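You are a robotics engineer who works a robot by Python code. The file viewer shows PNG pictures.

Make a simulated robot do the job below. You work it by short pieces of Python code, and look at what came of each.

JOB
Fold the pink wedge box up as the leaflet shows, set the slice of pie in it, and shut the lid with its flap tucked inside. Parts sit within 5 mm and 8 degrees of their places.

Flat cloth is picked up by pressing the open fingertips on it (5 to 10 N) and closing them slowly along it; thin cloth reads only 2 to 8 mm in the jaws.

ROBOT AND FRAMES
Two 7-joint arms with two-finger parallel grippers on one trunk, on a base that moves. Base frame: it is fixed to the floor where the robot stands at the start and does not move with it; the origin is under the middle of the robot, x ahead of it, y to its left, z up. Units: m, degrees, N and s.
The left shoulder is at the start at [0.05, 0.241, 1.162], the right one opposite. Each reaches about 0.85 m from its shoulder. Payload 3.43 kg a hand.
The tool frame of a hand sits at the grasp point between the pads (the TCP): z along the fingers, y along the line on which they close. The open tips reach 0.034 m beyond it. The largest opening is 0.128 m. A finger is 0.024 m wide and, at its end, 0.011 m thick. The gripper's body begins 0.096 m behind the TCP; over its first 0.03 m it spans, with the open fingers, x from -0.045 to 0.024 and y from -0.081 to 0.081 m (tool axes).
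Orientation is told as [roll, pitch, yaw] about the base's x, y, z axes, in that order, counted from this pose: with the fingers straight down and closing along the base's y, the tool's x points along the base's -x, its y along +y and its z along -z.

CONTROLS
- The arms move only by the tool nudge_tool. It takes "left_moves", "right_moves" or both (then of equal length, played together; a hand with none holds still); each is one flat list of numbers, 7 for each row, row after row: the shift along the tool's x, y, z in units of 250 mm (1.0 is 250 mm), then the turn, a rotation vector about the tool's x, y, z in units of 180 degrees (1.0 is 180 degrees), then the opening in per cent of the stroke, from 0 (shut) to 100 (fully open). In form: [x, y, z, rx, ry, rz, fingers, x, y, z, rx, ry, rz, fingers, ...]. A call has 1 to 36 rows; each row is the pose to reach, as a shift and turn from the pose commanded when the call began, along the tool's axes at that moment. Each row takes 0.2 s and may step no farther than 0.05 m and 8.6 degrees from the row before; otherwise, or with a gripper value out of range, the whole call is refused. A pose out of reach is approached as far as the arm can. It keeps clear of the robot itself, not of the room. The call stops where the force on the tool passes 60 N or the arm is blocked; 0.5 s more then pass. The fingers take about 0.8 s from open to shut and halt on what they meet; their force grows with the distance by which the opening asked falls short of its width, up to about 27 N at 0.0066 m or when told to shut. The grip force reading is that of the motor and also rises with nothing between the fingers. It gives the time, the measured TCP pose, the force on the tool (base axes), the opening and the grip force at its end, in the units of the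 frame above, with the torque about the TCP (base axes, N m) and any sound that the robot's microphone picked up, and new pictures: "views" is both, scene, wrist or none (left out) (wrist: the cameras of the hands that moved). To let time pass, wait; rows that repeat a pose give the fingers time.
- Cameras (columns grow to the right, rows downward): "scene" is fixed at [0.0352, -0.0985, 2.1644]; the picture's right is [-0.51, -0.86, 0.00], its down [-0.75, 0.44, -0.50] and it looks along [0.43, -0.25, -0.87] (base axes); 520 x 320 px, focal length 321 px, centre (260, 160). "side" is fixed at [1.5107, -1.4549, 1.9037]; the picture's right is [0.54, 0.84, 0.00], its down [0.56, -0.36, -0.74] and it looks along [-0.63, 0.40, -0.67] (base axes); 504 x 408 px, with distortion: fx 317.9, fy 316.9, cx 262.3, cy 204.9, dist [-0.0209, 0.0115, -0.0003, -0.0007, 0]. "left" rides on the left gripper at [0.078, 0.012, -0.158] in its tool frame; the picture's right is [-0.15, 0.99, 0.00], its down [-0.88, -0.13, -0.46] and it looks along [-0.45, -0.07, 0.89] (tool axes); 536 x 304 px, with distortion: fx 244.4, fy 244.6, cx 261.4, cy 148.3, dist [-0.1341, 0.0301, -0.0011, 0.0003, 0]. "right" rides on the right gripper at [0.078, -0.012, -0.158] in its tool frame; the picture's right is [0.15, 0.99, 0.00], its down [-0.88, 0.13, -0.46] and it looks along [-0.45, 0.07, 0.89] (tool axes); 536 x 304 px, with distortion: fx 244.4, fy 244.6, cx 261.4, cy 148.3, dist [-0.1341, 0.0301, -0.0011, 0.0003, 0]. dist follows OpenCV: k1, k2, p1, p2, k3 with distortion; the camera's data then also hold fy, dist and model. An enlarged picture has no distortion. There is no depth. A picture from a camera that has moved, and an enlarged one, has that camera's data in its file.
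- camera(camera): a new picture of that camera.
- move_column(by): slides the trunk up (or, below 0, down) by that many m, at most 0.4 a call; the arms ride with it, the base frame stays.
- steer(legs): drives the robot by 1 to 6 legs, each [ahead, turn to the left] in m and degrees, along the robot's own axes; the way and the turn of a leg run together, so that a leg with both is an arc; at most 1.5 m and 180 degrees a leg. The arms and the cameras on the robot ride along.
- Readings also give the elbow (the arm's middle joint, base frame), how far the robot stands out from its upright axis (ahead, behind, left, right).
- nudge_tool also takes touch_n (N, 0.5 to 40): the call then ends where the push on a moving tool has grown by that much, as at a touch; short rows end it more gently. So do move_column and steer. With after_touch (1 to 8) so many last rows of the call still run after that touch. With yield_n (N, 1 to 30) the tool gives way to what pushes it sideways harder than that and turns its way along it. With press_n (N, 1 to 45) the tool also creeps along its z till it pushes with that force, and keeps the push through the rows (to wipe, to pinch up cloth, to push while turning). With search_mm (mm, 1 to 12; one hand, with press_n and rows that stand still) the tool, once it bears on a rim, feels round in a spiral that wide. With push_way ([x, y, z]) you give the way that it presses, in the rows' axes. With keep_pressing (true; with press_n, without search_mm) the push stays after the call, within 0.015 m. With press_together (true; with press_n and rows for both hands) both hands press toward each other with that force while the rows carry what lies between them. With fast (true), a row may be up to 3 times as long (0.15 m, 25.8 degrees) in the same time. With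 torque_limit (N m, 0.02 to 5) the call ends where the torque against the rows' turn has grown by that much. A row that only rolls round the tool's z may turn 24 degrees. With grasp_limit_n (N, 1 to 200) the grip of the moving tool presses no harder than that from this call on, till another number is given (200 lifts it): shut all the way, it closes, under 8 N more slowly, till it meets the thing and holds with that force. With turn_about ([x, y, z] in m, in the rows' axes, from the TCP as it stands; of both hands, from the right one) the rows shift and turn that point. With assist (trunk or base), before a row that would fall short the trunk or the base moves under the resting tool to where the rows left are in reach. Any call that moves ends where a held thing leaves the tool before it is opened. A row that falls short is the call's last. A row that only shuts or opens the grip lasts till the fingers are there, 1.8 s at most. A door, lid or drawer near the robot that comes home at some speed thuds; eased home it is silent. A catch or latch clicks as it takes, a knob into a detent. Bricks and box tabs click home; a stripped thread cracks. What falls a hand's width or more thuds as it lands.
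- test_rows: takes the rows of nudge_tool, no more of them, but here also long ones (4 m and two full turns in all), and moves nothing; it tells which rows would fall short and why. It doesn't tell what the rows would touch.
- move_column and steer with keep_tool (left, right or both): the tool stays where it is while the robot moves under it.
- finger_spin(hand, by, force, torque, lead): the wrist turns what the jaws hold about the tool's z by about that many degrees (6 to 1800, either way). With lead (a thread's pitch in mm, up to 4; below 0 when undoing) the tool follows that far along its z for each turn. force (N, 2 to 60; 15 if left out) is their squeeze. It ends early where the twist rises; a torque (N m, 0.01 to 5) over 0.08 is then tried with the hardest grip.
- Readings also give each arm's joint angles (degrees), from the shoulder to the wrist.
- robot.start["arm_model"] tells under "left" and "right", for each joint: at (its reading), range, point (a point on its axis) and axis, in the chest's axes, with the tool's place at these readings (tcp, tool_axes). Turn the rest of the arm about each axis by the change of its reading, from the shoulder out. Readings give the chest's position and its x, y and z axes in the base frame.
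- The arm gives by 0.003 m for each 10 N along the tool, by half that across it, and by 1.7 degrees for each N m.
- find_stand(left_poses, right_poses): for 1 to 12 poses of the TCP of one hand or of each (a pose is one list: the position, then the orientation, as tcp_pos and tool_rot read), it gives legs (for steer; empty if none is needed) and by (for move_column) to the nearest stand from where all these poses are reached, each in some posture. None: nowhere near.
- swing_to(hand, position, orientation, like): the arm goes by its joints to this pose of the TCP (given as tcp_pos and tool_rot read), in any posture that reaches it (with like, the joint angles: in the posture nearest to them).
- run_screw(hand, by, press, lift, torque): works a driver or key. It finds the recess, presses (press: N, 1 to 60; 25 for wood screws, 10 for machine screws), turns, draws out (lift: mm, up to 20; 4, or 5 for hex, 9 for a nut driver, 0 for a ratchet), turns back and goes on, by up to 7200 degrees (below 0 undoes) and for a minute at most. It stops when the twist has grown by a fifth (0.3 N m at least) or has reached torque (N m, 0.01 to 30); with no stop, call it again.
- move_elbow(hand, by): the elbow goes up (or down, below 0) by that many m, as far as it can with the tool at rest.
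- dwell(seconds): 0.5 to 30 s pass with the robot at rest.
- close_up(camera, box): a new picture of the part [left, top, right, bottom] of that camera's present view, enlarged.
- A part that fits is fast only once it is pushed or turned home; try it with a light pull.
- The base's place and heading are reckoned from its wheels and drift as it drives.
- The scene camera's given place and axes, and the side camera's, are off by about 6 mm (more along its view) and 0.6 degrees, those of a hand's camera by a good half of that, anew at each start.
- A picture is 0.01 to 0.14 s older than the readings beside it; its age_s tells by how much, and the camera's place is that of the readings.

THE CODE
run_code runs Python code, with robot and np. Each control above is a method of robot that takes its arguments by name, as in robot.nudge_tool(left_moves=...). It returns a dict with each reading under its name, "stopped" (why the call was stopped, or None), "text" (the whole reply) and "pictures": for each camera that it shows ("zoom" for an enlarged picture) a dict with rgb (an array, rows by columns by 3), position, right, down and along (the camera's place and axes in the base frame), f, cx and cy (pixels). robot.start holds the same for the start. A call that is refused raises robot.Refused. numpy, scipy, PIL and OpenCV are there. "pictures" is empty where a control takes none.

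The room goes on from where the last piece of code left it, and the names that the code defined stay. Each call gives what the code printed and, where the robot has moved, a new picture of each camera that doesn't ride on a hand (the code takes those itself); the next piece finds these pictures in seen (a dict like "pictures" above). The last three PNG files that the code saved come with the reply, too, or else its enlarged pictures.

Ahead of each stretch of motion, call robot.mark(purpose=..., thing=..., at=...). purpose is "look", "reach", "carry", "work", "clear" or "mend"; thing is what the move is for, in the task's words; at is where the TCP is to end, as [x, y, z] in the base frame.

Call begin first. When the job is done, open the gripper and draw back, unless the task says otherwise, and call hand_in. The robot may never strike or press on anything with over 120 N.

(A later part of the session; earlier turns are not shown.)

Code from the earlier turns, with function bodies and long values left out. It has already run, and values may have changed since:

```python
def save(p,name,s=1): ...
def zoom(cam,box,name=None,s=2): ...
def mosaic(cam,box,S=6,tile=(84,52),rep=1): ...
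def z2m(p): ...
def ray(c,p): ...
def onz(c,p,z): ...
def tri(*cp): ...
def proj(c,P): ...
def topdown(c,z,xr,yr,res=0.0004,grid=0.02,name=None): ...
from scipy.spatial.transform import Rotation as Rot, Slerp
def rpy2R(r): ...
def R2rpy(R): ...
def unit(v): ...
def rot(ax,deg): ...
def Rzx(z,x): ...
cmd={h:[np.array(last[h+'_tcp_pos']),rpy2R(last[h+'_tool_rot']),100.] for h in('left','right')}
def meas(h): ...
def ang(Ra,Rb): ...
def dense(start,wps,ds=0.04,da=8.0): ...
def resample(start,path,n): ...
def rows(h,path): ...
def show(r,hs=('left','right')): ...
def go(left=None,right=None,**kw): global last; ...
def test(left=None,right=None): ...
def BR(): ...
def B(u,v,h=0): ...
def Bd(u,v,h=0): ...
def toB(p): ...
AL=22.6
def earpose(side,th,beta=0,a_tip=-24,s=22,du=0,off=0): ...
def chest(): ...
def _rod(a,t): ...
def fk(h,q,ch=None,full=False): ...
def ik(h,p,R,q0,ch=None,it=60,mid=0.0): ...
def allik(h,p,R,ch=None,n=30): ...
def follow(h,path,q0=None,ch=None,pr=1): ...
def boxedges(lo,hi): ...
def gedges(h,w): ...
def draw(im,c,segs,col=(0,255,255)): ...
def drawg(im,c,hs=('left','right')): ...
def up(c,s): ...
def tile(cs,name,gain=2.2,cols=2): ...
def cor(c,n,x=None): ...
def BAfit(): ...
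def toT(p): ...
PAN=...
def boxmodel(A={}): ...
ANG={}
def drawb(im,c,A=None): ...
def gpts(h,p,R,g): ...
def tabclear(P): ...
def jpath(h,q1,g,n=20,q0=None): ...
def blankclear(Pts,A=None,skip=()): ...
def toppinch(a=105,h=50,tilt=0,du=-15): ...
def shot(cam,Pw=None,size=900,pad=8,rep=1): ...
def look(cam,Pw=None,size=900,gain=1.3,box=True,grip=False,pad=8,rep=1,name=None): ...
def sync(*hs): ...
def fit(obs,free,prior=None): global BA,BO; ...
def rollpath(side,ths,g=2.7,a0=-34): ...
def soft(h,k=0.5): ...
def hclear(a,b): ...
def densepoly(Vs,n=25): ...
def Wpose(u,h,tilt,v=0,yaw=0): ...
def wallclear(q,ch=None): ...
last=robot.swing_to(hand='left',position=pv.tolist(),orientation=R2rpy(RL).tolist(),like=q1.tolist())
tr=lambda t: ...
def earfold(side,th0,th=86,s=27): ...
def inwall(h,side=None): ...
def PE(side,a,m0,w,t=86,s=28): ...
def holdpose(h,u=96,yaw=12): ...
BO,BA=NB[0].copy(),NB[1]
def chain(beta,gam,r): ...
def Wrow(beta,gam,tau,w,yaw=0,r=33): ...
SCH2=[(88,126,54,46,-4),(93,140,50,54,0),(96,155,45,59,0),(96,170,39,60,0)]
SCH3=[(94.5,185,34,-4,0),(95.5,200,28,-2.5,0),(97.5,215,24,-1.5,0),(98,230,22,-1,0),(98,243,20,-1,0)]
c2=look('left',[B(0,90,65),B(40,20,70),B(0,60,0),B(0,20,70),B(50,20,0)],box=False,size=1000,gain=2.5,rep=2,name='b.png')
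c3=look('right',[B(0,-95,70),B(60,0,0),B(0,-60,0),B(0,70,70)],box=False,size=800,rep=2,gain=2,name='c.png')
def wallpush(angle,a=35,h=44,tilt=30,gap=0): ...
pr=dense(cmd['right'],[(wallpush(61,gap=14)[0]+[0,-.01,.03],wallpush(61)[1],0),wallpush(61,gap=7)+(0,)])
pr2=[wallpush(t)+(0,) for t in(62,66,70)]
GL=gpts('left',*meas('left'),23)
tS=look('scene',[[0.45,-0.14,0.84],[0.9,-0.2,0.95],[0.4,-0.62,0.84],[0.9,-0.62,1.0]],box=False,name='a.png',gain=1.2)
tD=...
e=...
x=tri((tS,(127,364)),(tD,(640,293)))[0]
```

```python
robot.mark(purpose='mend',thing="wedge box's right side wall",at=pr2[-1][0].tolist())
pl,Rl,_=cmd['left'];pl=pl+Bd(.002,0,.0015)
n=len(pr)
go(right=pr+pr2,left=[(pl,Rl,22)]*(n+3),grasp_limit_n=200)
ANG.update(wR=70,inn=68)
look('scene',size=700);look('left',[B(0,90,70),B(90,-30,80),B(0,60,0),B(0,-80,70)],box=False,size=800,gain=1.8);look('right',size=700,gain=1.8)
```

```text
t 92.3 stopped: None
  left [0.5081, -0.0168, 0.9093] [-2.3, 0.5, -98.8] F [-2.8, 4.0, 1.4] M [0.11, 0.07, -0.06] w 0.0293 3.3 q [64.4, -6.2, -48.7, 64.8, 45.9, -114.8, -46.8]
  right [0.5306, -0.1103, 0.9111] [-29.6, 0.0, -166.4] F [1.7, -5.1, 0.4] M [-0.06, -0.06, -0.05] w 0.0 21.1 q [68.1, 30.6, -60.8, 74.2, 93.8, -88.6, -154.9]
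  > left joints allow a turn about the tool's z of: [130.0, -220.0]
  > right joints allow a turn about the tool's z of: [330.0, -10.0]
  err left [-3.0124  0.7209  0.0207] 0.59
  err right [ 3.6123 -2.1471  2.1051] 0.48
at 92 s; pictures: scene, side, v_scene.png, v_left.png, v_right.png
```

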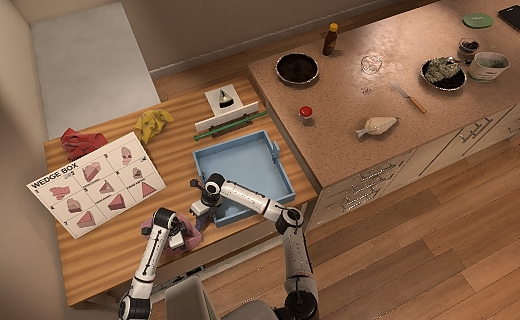

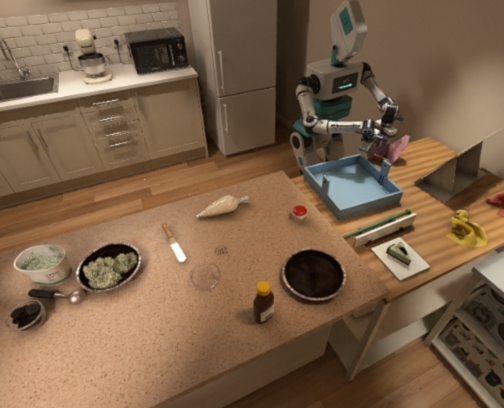

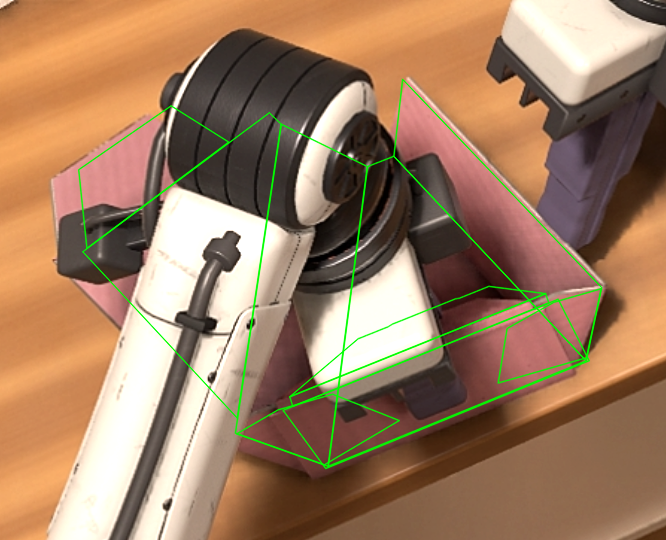

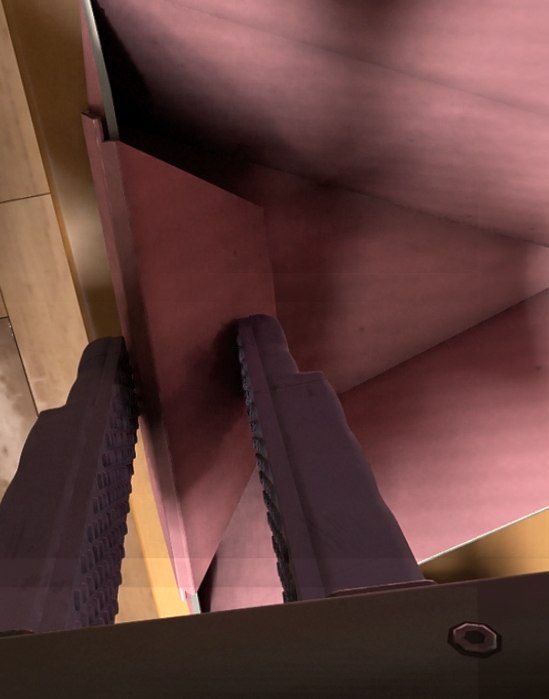

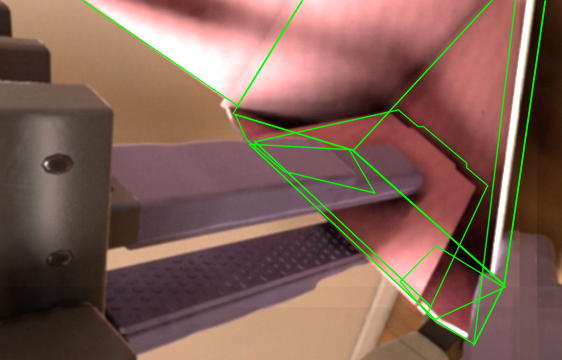

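```python
fit([('scene','wR',3,(605,289)),('scene','wR',2,(407,77)),('scene','back',0,(576,377)),('scene','back',3,(312,478)),('left','back',2,(82,114)),('left','inn',6,(263,208)),('right','wL',3,(223,103))],['x','y','yaw','wR','inn'])
print(toB(meas('left')[0]))
oldO,oldA=BO.copy(),BA
NB=(np.array([0.572,0.112,0.8408]),-85.)
BO,BA=NB[0].copy(),NB[1]
def strad(u=108,h=38,tilt=44,back=0,v=0):
    t=np.radians(tilt);z=Bd(-np.sin(t),0,-np.cos(t));return B(u,v,h)-z*(.034+back/1000),Rzx(z,Bd(1,0,0))
pl,Rl=meas('left');pl=pl+[0.001,-0.001,0]
ts=np.linspace(0,1,13)[1:];PLs=[];BS=[]
for t in ts:
    o=oldO+(NB[0]-oldO)*np.array([min(1,t*1.25),t,t]);a=oldA+(NB[1]-oldA)*t;Q=rot([0,0,1],a-oldA)
    PLs.append((o+Q@(pl-oldO)+[0,0,.001*(t<1)],Q@Rl,17));BS.append((o,a))
sync('right');p0,Q0,_=cmd['right']
r0=[(p0+[0.002,-.012,.006],Q0,0),(p0+[0.0,-.025,.04],Q0,0)]
ps,Rs=strad(back=62)
r1=dense(r0[-1],[(np.array([0.555,-0.13,0.99]),Slerp([0,1],Rot.from_matrix([Q0,Rs]))(.55).as_matrix(),40),(ps+[0,-.015,.012],Rs,92)])
r1=resample(r0[-1],r1,14);PL2=resample((pl,Rl,17),PLs,14)
def trayclear(G):
    T=toT(G);d=[]
    for lo,hi in(([0,-545,-10],[392,-153,67]),([200,-188,-10],[272,-163,152])):
        d.append(np.linalg.norm(np.maximum(np.maximum(np.array(lo)-T,T-np.array(hi)),0),axis=1).min())
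    return round(min(d))
for i,(a,b) in enumerate(zip(PL2,r1)):
    BO,BA=BS[min(11,int(round((i+1)*12/14))-1)];G=gpts('right',*b)
    print(i,hclear(gpts('left',*a),G),blankclear(G),trayclear(G),'edge',round(min(toT(B(0,61))[0,0],toT(B(0,-61))[0,0])+23))
BO,BA=NB[0].copy(),NB[1]
r2=[strad(back=b)+(92,) for b in(50,25,0)]
for b in r2: G=gpts('right',*b);print(blankclear(G),trayclear(G),round(tabclear(G)),hclear(G,gpts('left',*PLs[-1])))
follow('right',r0+r1+r2,pr=6);follow('left',PL2+[Wrow(*s)[0] for s in SCH3[::-1]+SCH2[::-1]],pr=5)
test(left=[(pl,Rl,17)]*2+PL2+[PL2[-1]]*3,right=r0+r1+r2)
BO,BA=oldO.copy(),oldA
```

```text
BO [ 0.4903 -0.008   0.8408] BA -9.63 T [[-8.2  0.4 -1.2]] {'wR': 62.8, 'eR': 112.0, 'wL': 66.1, 'lid': -2.1, 'eL': 112.0, 'back': 98.5, 'sp': 72.0, 'inn': 71.3} res [-0.1  0.9  1.3  1.3  1.  -1.9  0.3 -0.4  2.3 -2.1 -0.1 -2.6  0.7  2.8]
[19.0438 -5.6656 68.5   ]
0 69 (42.8, 'wR') 35 edge 12
1 68 (50.0, 'wR') 37 edge 13
2 67 (56.9, 'wR') 38 edge 14
3 69 (60.6, 'wR') 38 edge 14
4 69 (66.7, 'wR') 38 edge 15
5 62 (72.0, 'wR') 40 edge 17
6 57 (76.4, 'wR') 43 edge 19
7 54 (74.4, 'wR') 46 edge 21
8 54 (65.8, 'wR') 49 edge 24
9 60 (60.3, 'wR') 51 edge 28
10 69 (55.8, 'wR') 45 edge 28
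11 78 (47.2, 'lid') 42 edge 28
12 88 (27.8, 'flap') 42 edge 25
13 97 (23.2, 'flap') 43 edge 22
(11.3, 'lid') 39 65 94
(11.4, 'lid') 39 47 79
(10.6, 'wR') 28 29 70
0 [  69.   32.  -61.   74.   95.  -89. -156.] err 0.0000 elbow [ 0.31 -0.39  1.07]
6 [  76.   32.  -61.   66.  104.  -93. -125.] err 0.0000 elbow [ 0.32 -0.39  1.1 ]
12 [ 76.  28. -63.  60. 108. -87. -87.] err 0.0000 elbow [ 0.32 -0.37  1.1 ]
18 [ 70.  19. -65.  56. 104. -74. -68.] err 0.0000 elbow [ 0.33 -0.32  1.07]
0 [  67.   -5.  -52.   64.   50. -113.  -52.] err 0.0000 elbow [0.34 0.2  1.05]
5 [  75.    2.  -64.   60.   63. -105.  -80.] err 0.0000 elbow [0.35 0.24 1.09]
10 [  80.    7.  -73.   57.   72.  -99. -111.] err 0.0000 elbow [0.36 0.26 1.11]
15 [  73.   28.  -67.   72.   87.  -83. -135.] err 0.0000 elbow [0.32 0.37 1.09]
20 [  63.   36.  -56.   73.  102.  -74. -149.] err 0.0000 elbow [0.29 0.41 1.05]
22 [  60.   36.  -49.   67.  110.  -79. -160.] err 0.0000 elbow [0.28 0.41 1.04]
every row is in reach
at 92 s; pictures: scene, side
```

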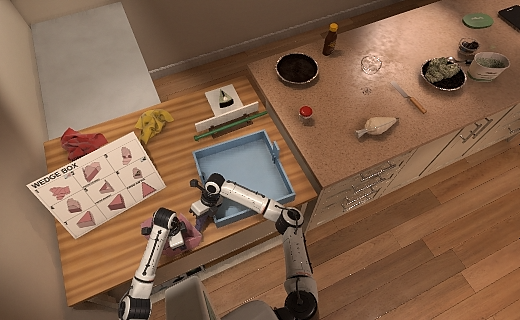

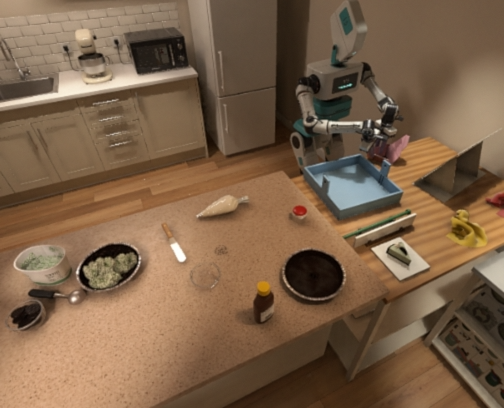

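```python
robot.mark(purpose='mend',thing='wedge box (turn it so that both side walls can be held upright)',at=PL2[-1][0].tolist())
cmd['left'][0]=pl.copy()+[0.0005,0,0];cmd['left'][1]=Rl
go(left=[(pl,Rl,19)]*2+[(a,b,19) for a,b,_ in PL2],right=r0+r1)
BO,BA=NB[0].copy(),NB[1]
look('scene',size=700);look('right',size=800,gain=1.6);look('left',size=700,gain=1.6)
```

```text
t 94.3 stopped: stopped in row 8 (left hand): the held thing left the tool; the commanded pose is now the measured one
  left [0.5447, 0.0249, 0.9089] [-1.8, 0.2, -130.1] F [0.4, -0.4, 1.3] M [-0.05, -0.03, -0.03] w 0.0259 4.0 q [73.8, 2.4, -63.1, 60.6, 62.6, -105.3, -79.1]
  right [0.5476, -0.1293, 0.9807] [-29.6, -23.6, 159.7] F [0.9, 0.4, 0.3] M [0.01, 0.02, 0.01] w 0.0414 0.1 q [73.7, 30.2, -56.7, 65.0, 102.2, -95.2, -119.4]
  > left joints allow a turn about the tool's z of: [90.0, -260.0]
  > right joints allow a turn about the tool's z of: [300.0, -50.0]
  > stopped in row 8 (left hand): the held thing left the tool; the commanded pose is now the measured one
  err left [-22.6007 -66.4147  -0.4   ] 44.07
  err right [-39.625  -52.2775  20.8434] 56.74
at 94 s; pictures: scene, side, v_scene.png, v_right.png, v_left.png
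```

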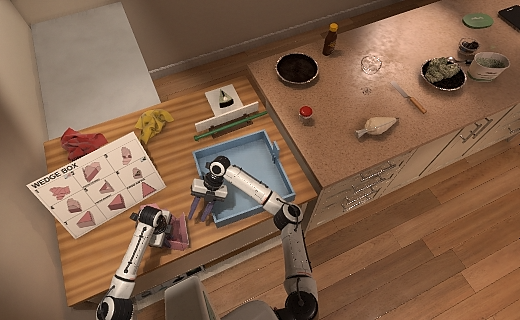

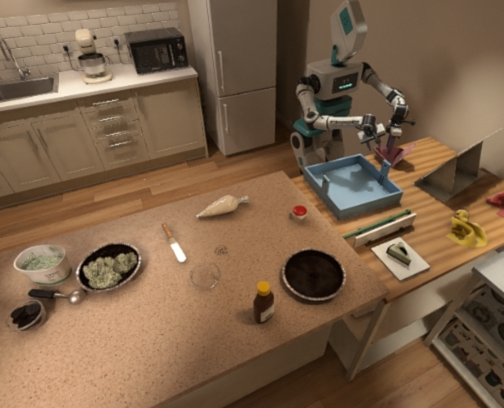

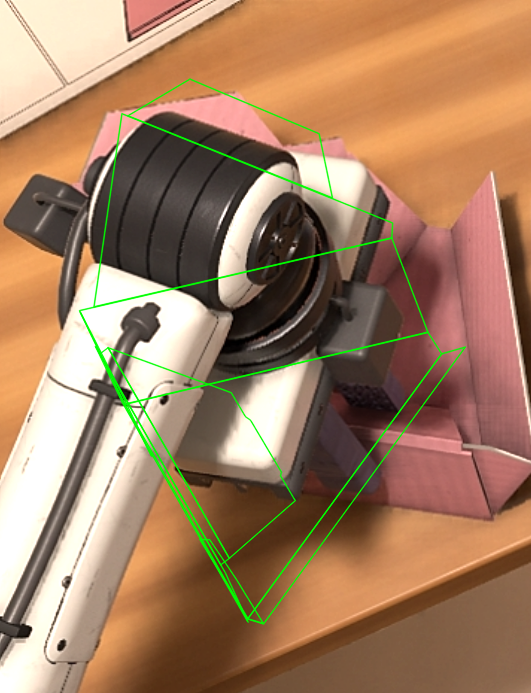

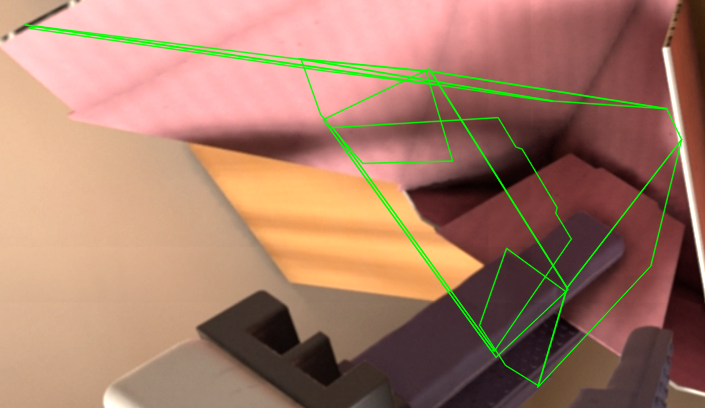

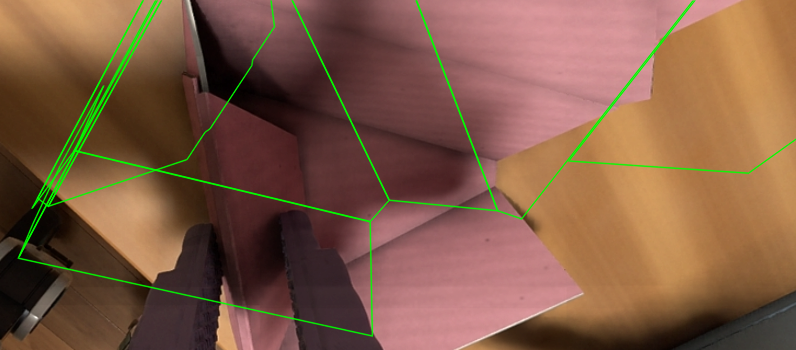

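```python
sync('left','right');cmd['right'][2]=33
go(left=[(cmd['left'][0],cmd['left'][1],0)],grasp_limit_n=11)
go(left=[(a,b,0) for a,b,_ in PL2[6:]],right=dense(cmd['right'],r1[6:]))
look('scene',size=700);look('right',size=800,gain=1.6);look('left',size=700,gain=1.6)
```

```text
t 95.5 stopped: None
  left [0.5424, 0.0253, 0.9107] [-1.8, 0.2, -130.1] F [-1.4, -0.3, -0.6] M [-0.02, -0.02, 0.01] w 0.0239 9.2 q [73.7, 2.7, -63.0, 61.2, 62.7, -105.5, -78.7]
  > left_mean force: [-0.39, 0.05, 0.55]
  > right_mean force: [-0.02, 0.11, -0.18]
  > left joints allow a turn about the tool's z of: [90.0, -260.0]
  err left [-2.3  0.4  1.8] 0.0
t 97.8 stopped: None
  left [0.5657, 0.0904, 0.9104] [-2.4, 0.2, -174.1] F [0.1, 0.2, 0.4] M [0.0, 0.01, -0.03] w 0.0239 8.7 q [75.8, 11.1, -66.3, 63.1, 66.0, -103.3, -127.6]
  right [0.5878, -0.0759, 0.9579] [0.0, -43.9, 95.0] F [0.0, -0.3, 0.5] M [-0.01, 0.0, 0.0] w 0.1171 0.1 q [71.8, 24.6, -57.9, 58.2, 103.4, -83.4, -67.1]
  > left joints allow a turn about the tool's z of: [40.0, -310.0]
  > right joints allow a turn about the tool's z of: [240.0, -100.0]
  err left [-1.6007 -0.9147  1.1   ] 0.32
  err right [ 0.575   1.1225 -1.9566] 0.1
at 98 s; pictures: scene, side, v_scene.png, v_right.png, v_left.png
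```

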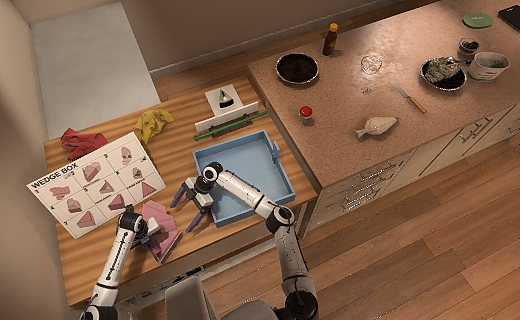

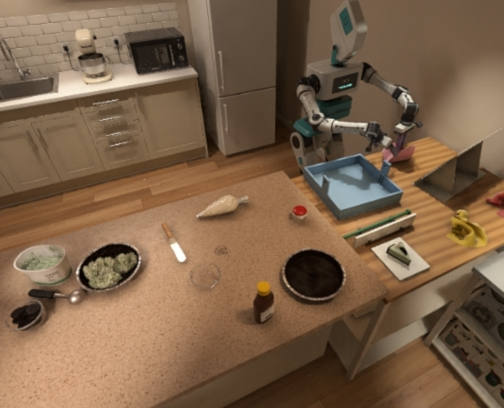

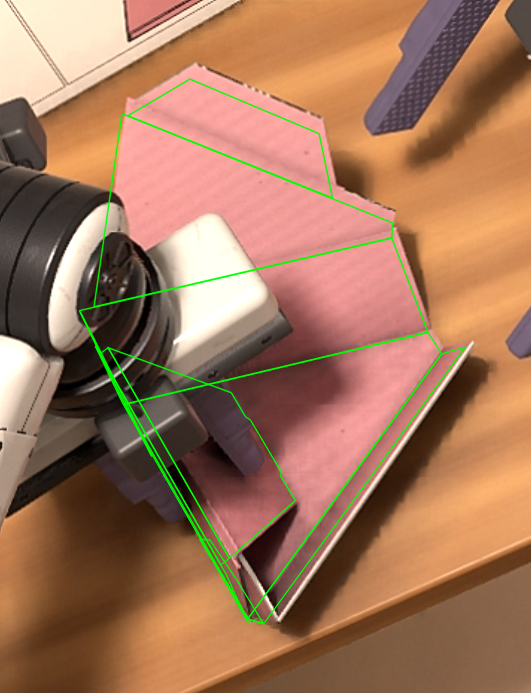

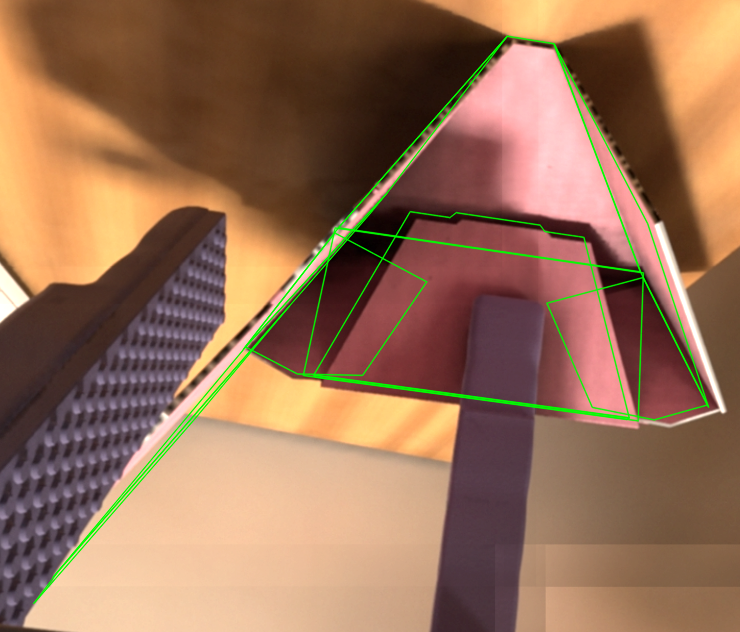

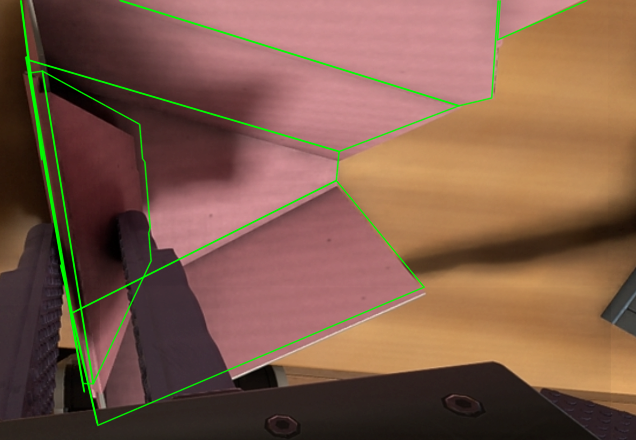

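```python
fit([('scene','wR',3,(279,622)),('scene','wR',2,(473,342)),('right','base',1,(554,48)),('right','base',2,(512,42)),('right','wR',2,(660,224)),('right','wR',3,(724,412)),('left','base',1,(338,186)),('left','base',2,(340,160)),('left','wR',2,(425,293))],['x','y','yaw','wR'])
print(toB(meas('left')[0]))
soft('right',0.6);soft('left',0.6)
r2=dense(cmd['right'],[strad(back=40)+(92,),strad(back=8)+(90,),strad()+(77,)])
robot.mark(purpose='mend',thing="wedge box's side walls (hold them upright)",at=strad()[0].tolist())
go(right=r2)
SCHR=[(98,238,5,-1,0,38),(97,226,12,-1,0,38),(95,212,18,-2,0,38),(93,197,23,-4,0,38),(91,182,27,-7,0,38),(89,168,30,-10,0,38),(88,158,31,-12,0,38)]
WP=[Wrow(*s) for s in SCHR]
print([round(w[2]*1.28) for w,A in WP],[toB(w[0]).round() for w,A in WP])
pl=dense(cmd['left'],[w for w,A in WP]);test(left=pl)
look('right',size=800,gain=1.6)
```

```text
BO [0.5659 0.1104 0.8408] BA -83.25 T [[ 52.6 127.   -1.2]] {'wR': 63.3, 'eR': 112.0, 'wL': 66.1, 'lid': -2.1, 'eL': 112.0, 'back': 98.5, 'sp': 72.0, 'inn': 71.3} res [-1.1  2.7 -1.5  2.   2.3 -1.7  0.9 -1.9 -1.3 -0.6  0.3 -2.   0.  -0.6 -0.  -1.8  1.3 -1.2]
[19.8367 -2.5214 69.6   ]
t 99.0 stopped: None
  right [0.5813, -0.0202, 0.9034] [0.4, -44.0, 96.5] F [0.4, -1.0, 0.2] M [-0.02, 0.04, 0.0] w 0.0984 0.1 q [67.8, 17.2, -59.7, 54.0, 100.1, -78.3, -69.5]
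  > right joints allow a turn about the tool's z of: [240.0, -100.0]
  err right [-0.0453  0.1101  0.1424] 0.29
[32, 38, 44, 50, 54, 57, 56] [array([15., -0., 67.]), array([13., -0., 70.]), array([10.,  0., 74.]), array([ 7.,  0., 80.]), array([ 2., -0., 87.]), array([-3., -0., 94.]), array([ -7.,  -0., 100.])]
every row is in reach
at 99 s; pictures: scene, side, v_right.png
```

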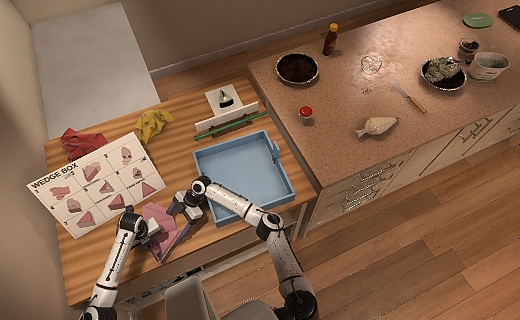

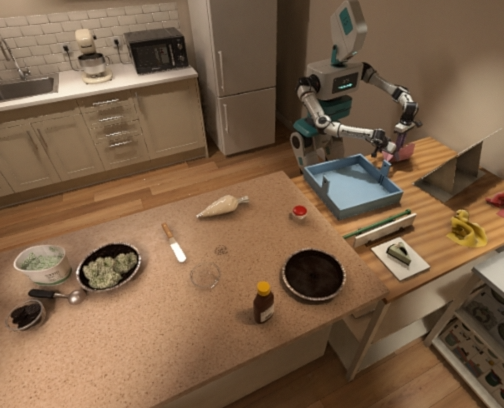

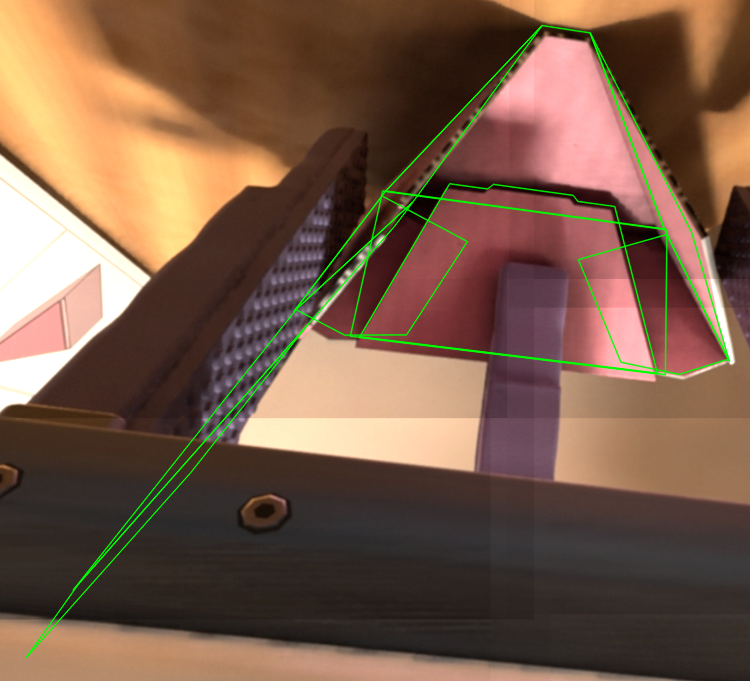

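```python
n=len(pl);gs=np.interp(np.linspace(0,1,n+1),[0,.3,.6,1],[91,86,72,44])/1.28
go(left=pl+[pl[-1]],right=[strad()+(g,) for g in gs],grasp_limit_n=9);print(wallclear(last['left_joint angles']))
ANG.update(WP[-1][1]);ANG.update(wL=88,wR=88,lid=0)
look('scene',size=700);look('right',size=800,gain=1.6);look('left',size=800,gain=1.6)
```

```text
t 103.4 stopped: None
  left [0.5656, 0.118, 0.9415] [31.0, -0.2, -173.1] F [-0.6, 0.6, 0.1] M [-0.02, 0.01, -0.03] w 0.0574 0.1 q [63.0, 29.3, -46.8, 77.5, 82.2, -89.6, -135.6]
  right [0.5812, -0.0202, 0.9033] [0.1, -43.8, 96.9] F [0.1, 0.2, -1.0] M [0.02, -0.02, 0.01] w 0.0462 8.0 q [67.7, 17.4, -59.7, 54.5, 99.8, -78.1, -69.3]
  > left joints allow a turn about the tool's z of: [30.0, -310.0]
  > right joints allow a turn about the tool's z of: [240.0, -100.0]
  err left [0.5632 0.5506 0.9686] 0.25
  err right [-0.1453  0.1101  0.0424] 0.3
86
at 103 s; pictures: scene, side, v_scene.png, v_right.png, v_left.png
```

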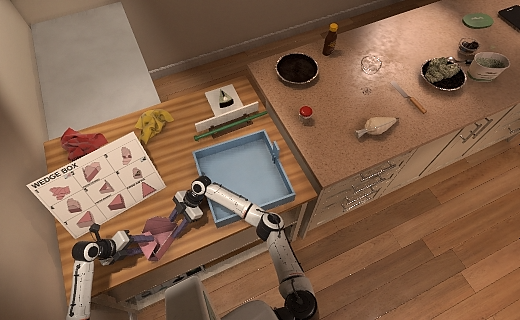

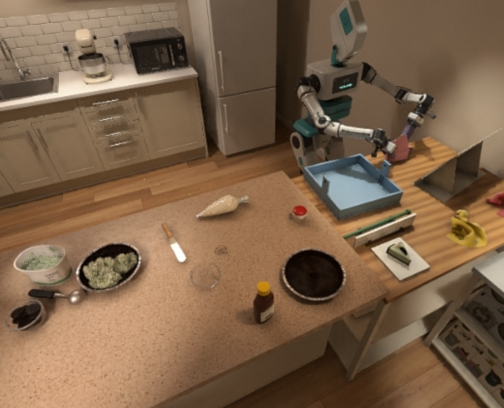

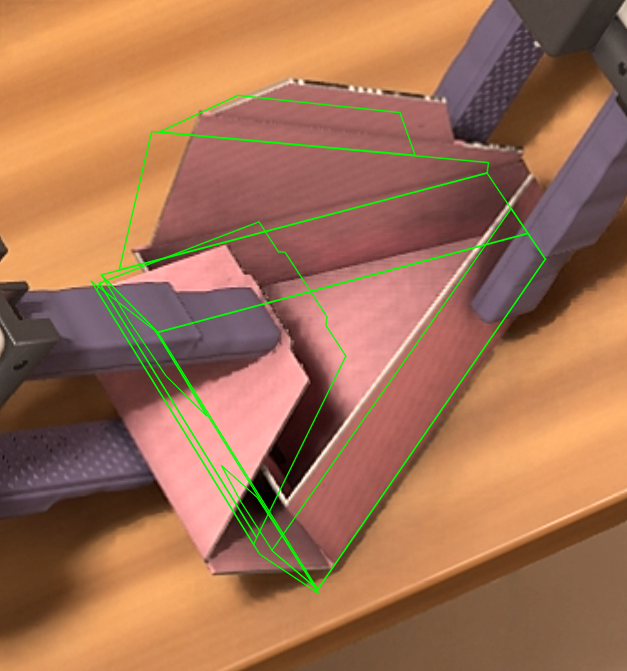

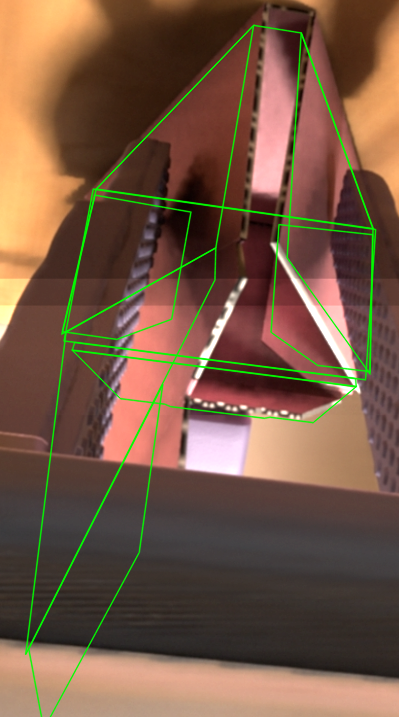

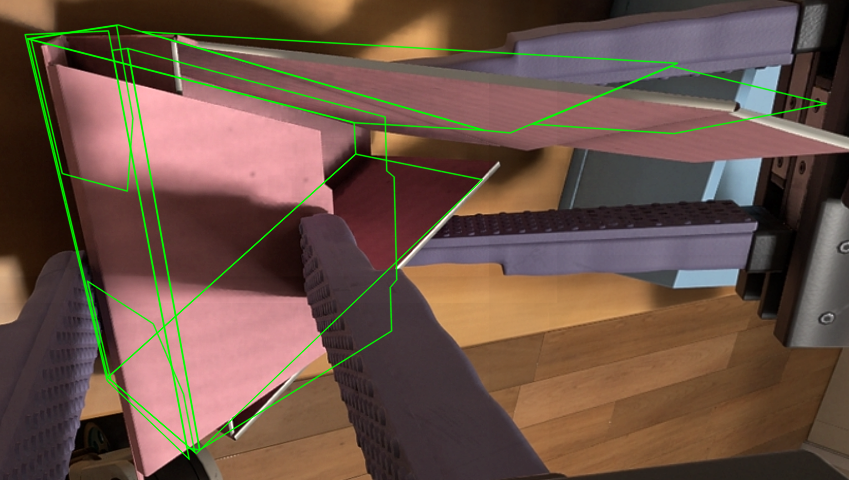

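```python
ANG.update(back=72,sp=40,inn=45,wR=92,wL=92)
fit([('scene','wR',3,(287,502)),('scene','wR',2,(533,175)),('scene','back',0,(334,569)),('scene','back',1,(211,573)),('scene','inn',1,(309,381)),('scene','inn',6,(226,245)),('scene','wL',3,(134,251)),('scene','lid',3,(199,113)),
('right','base',1,(313,12)),('right','base',2,(265,5)),('right','wR',2,(273,242)),('right','wL',2,(243,242)),('left','wR',2,(498,163)),('left','wR',3,(235,438)),('left','wL',3,(176,38)),('left','inn',6,(321,130)),('left','back',2,(42,44))],['x','y','yaw','wR','wL','back','inn'])
pt,Rt=meas('left');D=toB(pt+Rt[:,2]*.034+Rt[:,1]*np.sign(Rt[:,1]@Bd(1,0))*last['left_width']/2);K=toB(pt+Rt[:,2]*.034-Rt[:,1]*np.sign(Rt[:,1]@Bd(1,0))*last['left_width']/2);print('D',D,'K',K)
g=ANG['back']+ANG['sp']+ANG['inn'];print(g,[chain(ANG['back'],g,r) for r in(45,50,55,60)])
look('scene',size=700);look('left',size=800,gain=1.6)
```

```text
BO [0.5691 0.097  0.8408] BA -84.64 T [[ 57.4 114.2  -1.2]] {'wR': 92.8, 'eR': 112.0, 'wL': 90.2, 'lid': 0.0, 'eL': 112.0, 'back': 63.1, 'sp': 40.0, 'inn': 54.7} res [ 0.2  5.2 -0.1  2.6  3.9 -0.4  4.   3.  -0.3  2.2 -0.   1.8  0.9  0.4 -2.9  3.   0.7 -2.6  0.  -3.1  1.4 -0.6 -1.6 -2.4  2.1 -0.6 -4.9 -4.7 -1.7
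 -5.1  0.8 -1.5  0.8 -3.3]
D [20.9119 -0.418  86.338 ] K [-28.2691  -1.8392  56.775 ]
157.83605166086215 [array([12.3894, 81.1198]), array([17.02  , 83.0061]), array([21.6505, 84.8924]), array([26.2811, 86.7787])]
at 103 s; pictures: v_scene.png, v_left.png
```

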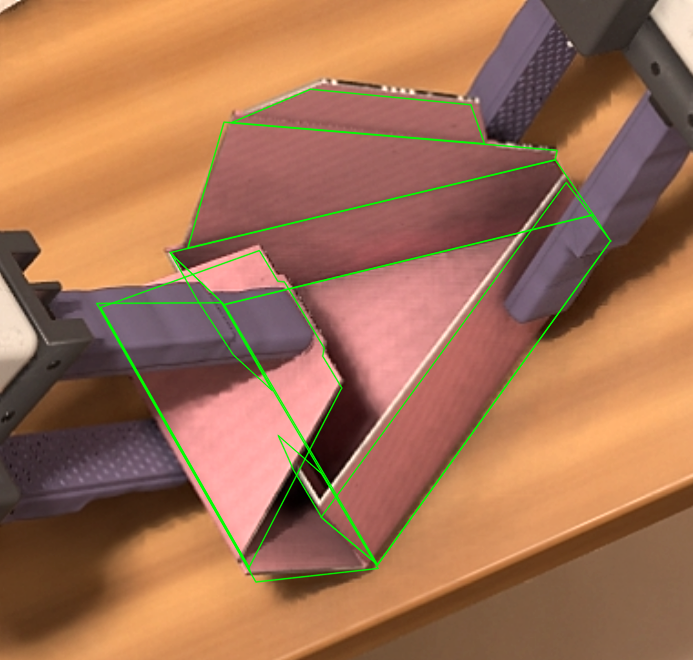

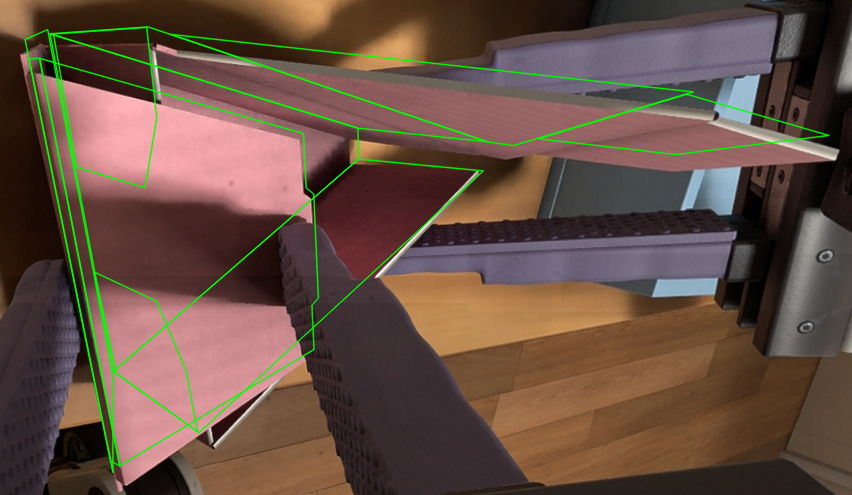

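```python
def boxmodel(A={}):
    T={};out={}
    for k,(par,a,b,poly) in PAN.items():
        if par is None: T[k]=(rot([0,1,0],A.get('pitch',0))@rot([1,0,0],A.get('roll',0)),np.array([0,0,A.get('lift',0.)]))
        else:
            a=np.r_[a,0.];b=np.r_[b,0.];Q=rot(b-a,A.get(k,0));R,t=T[par];T[k]=(R@Q,t+R@(a-Q@a))
        out[k]=np.array([B(*(T[k][0]@np.r_[p,0.]+T[k][1])) for p in poly])
    return out
ob=[('scene','wR',3,(320,501)),('scene','wR',2,(566,174)),('scene','back',0,(367,568)),('scene','back',1,(244,573)),('scene','inn',1,(342,381)),('scene','inn',6,(259,245)),('scene','wL',3,(167,250)),('scene','lid',3,(232,113)),
('right','base',1,(313,12)),('right','base',2,(265,5)),('right','wR',2,(273,242)),('right','wL',2,(243,242)),('left','wR',2,(477,172)),('left','wR',3,(214,447)),('left','wL',3,(155,47)),('left','inn',6,(300,139)),('left','back',2,(21,53)),('left','lid',3,(715,116))]
fit(ob,['x','y','yaw','wR','wL','back','inn','pitch','roll','lift','lid'])
D=toB(pt+Rt[:,2]*.034+Rt[:,1]*np.sign(Rt[:,1]@Bd(1,0))*last['left_width']/2);print(D,toB(meas('right')[0]+meas('right')[1][:,2]*.034))
look('side',size=700,gain=1.6)
```

```text
BO [0.5665 0.0999 0.8408] BA -83.90 T [[ 54.5 116.7  -1.2]] {'wR': 92.8, 'eR': 112.0, 'wL': 93.0, 'lid': -0.7, 'eL': 112.0, 'back': 61.0, 'sp': 40.0, 'inn': 60.9, 'pitch': 3.3, 'roll': -1.7, 'lift': 8.1} res [-1.1  2.5 -0.5  1.5  0.3  0.9  0.3  1.9 -0.1  0.6 -0.1  1.2 -0.9  2.3  0.4  2.1  0.6  0.1  0.1 -0.6  0.1 -0.4 -0.2 -1.6  2.9 -1.9  1.7 -1.   0.6
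 -1.4  1.  -2.1  0.8 -1.8  1.7 -1.3]
[24.049  1.577 86.338] [97.486   1.4807 37.9602]
at 103 s; pictures: v_side.png
```

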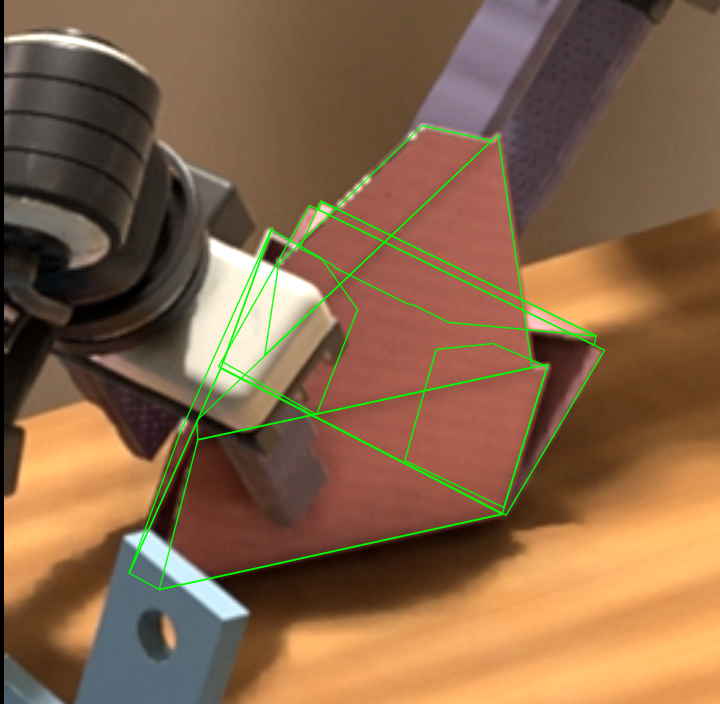

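```python
soft('left',0.6)
def Wr(s,dh=0,v=0):
    (p,R,g),A=Wrow(*s);return (p+Bd(0,v/1000,dh/1000),R,g),A
WP=[Wr((69,168,27,None,0,53),5,1),Wr((73,177,22,None,0,52),2,0),Wr((78,190,16,None,0,51),0,0)]
print([round(w[2]*1.28) for w,A in WP],toB(cmd['left'][0]),[toB(w[0]).round() for w,A in WP])
robot.mark(purpose='work',thing="wedge box's back wall (roll its inner panel over the ears)",at=B(2,0,52).tolist())
go(left=dense(cmd['left'],[w for w,A in WP],ds=0.009),grasp_limit_n=200);show(last,['right'])
ANG.update(WP[-1][1]);ANG.update(lift=0,pitch=0,roll=0)
look('scene',size=700);look('right',size=800,gain=1.6);look('left',size=800,gain=1.6)
```

```text
[57, 55, 52] [-17.8645   0.7897 100.3125] [array([-11.,   1., 100.]), array([-4.,  0., 94.]), array([ 5., -0., 86.])]
t 104.9 stopped: None
  left [0.5671, 0.0955, 0.9266] [16.1, 0.1, -174.1] F [-0.9, -0.2, 0.0] M [0.02, -0.04, 0.03] w 0.0537 0.7 q [69.8, 21.0, -55.8, 72.4, 73.5, -95.8, -130.6]
  > left joints allow a turn about the tool's z of: [40.0, -310.0]
  err left [0.1162 0.2182 0.2019] 0.24
t 104.9 stopped: None
  right [0.5812, -0.0202, 0.9035] [0.0, -43.7, 96.9] F [0.9, -0.2, -0.3] M [-0.06, 0.02, 0.0] w 0.0461 7.2 q [67.7, 17.4, -59.7, 54.6, 99.8, -78.1, -69.3]
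  > left joints allow a turn about the tool's z of: [40.0, -310.0]
at 105 s; pictures: scene, side, v_scene.png, v_right.png, v_left.png
```

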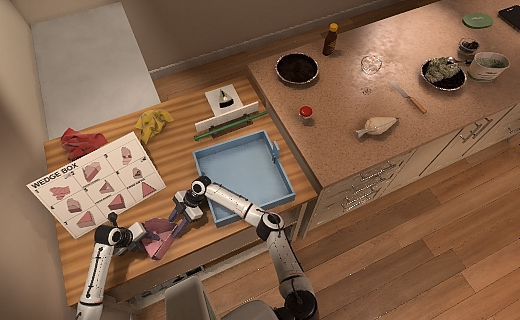

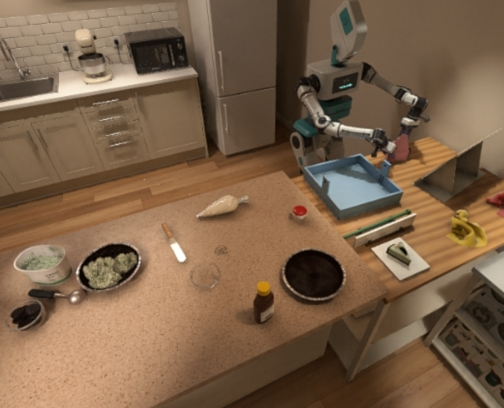

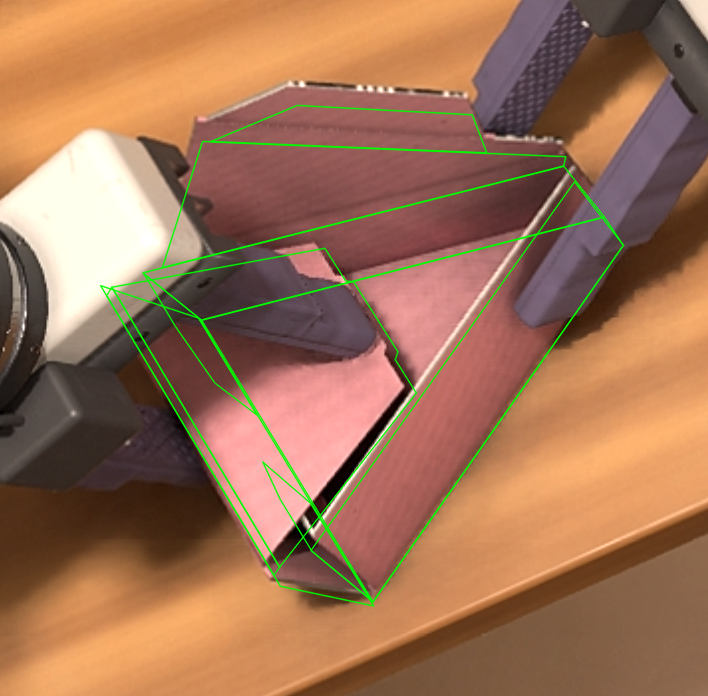

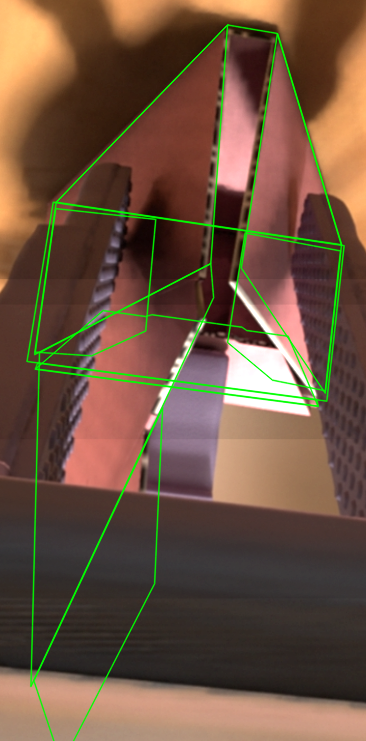

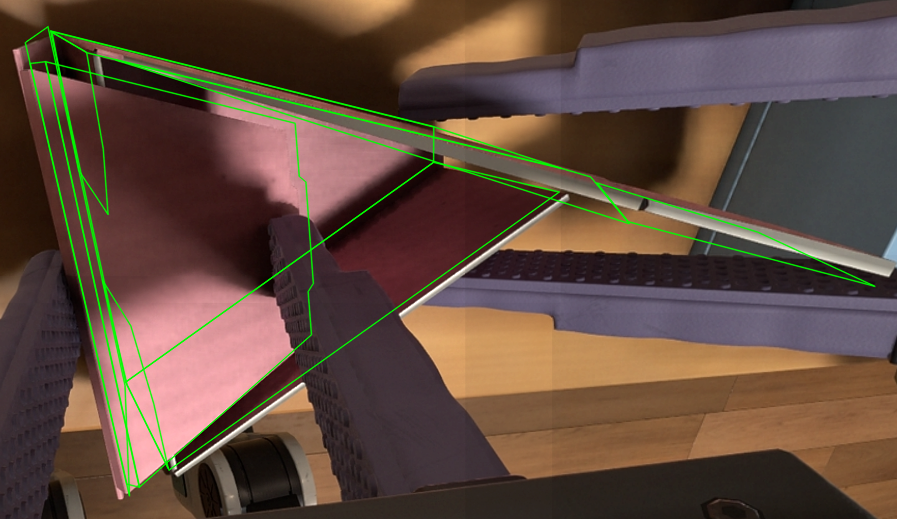

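```python
ob=[('scene','wR',3,(313,536)),('scene','wR',2,(573,166)),('scene','back',0,(376,597)),('scene','back',1,(270,579)),('scene','inn',1,(405,385)),('scene','inn',6,(316,242)),('scene','lid',3,(195,119)),
('right','base',1,(276,34)),('right','base',2,(230,28)),('right','wR',2,(231,281)),('right','wL',2,(201,279)),('left','wR',2,(567,196)),('left','wR',3,(177,474)),('left','wL',3,(97,50)),('left','inn',6,(291,130)),('left','back',2,(15,50)),('left','base',1,(444,167)),('left','back',1,(120,498))]
fit(ob,['x','y','yaw','wR','wL','back','inn','pitch','roll','lift'])
def DK():
    pt,Rt=meas('left');e=Rt[:,1]*np.sign(Rt[:,1]@Bd(1,0))*last['left_width']/2;return toB(pt+Rt[:,2]*.034+e).round(1),toB(pt+Rt[:,2]*.034-e).round(1)
M=boxmodel(ANG);S2=toB((M['inn'][0]+M['inn'][-1])/2);print(DK(),S2,np.linalg.norm(DK()[0]-S2))
```

```text
BO [0.5657 0.0975 0.8408] BA -83.70 T [[ 54.  114.2  -1.2]] {'wR': 93.2, 'eR': 112.0, 'wL': 92.3, 'lid': -0.7, 'eL': 112.0, 'back': 74.5, 'sp': 56.0, 'inn': 56.2, 'pitch': -0.4, 'roll': -1.6, 'lift': 2.8} res [-0.9  1.3  0.2  1.7  0.5  1.   0.1  2.  -0.1  0.9 -0.6  0.9  0.5  0.6  1.   1.6 -0.2  0.6  0.6 -0.4 -0.  -1.2  2.  -2.4  0.4 -0.4 -0.4 -1.4  1.3
 -1.6 -0.3 -2.   0.3 -1.2  1.5  1.2]
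(array([37.4,  1. , 60.6]), array([-14.2,   1.4,  45.7])) [-15.914    1.8974  70.1313] 54.16668330955981
at 105 s; pictures: none, as the robot has not moved
```

```python
WP=[Wr((80,195,14,None,0,53),2,0),Wr((85,205,10,None,0,52),1.5,-1),Wr((88,217,6,None,0,51),1,-2),Wr((89,230,2,None,0,50),1,-3),Wr((89.5,243,0,None,0,49),1,-3),Wr((89.5,254,0,None,0,48),1,-3)]
pl=dense(cmd['left'],[w for w,A in WP],ds=0.012);n=len(pl);print(n,[round(w[2]*1.28) for w in pl]);test(left=pl)
gs=np.interp(np.linspace(0,1,n),[0,.2,.4,1],[44,44,50,50])/1.28
go(left=pl,right=[(cmd['right'][0],cmd['right'][1],g) for g in gs])
ANG.update(WP[-1][1]);ANG.update(lift=0,pitch=0,roll=0,wL=90,wR=90)
look('scene',size=700);look('right',size=800,gain=1.6);look('left',size=800,gain=1.6)
```

```text
6 [53, 50, 45, 37, 28, 19]
every row is in reach
t 107.2 stopped: None
  left [0.5614, 0.0893, 0.8988] [0.0, 0.3, -173.7] F [0.5, -0.4, 0.7] M [-0.02, 0.02, -0.03] w 0.0195 0.2 q [73.2, 12.9, -65.0, 66.0, 65.8, -101.4, -126.7]
  right [0.5808, -0.0196, 0.9036] [0.4, -43.9, 96.7] F [-0.2, 0.8, 0.6] M [-0.02, -0.03, 0.0] w 0.0609 0.0 q [67.9, 16.9, -59.6, 53.6, 100.0, -78.5, -69.7]
  > left joints allow a turn about the tool's z of: [40.0, -310.0]
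  > right joints allow a turn about the tool's z of: [240.0, -100.0]
  err left [-2.1719 -0.0146  1.805 ] 0.3
  err right [-0.5453  0.7101  0.3424] 0.38
at 108 s; pictures: scene, side, v_scene.png, v_right.png, v_left.png
```

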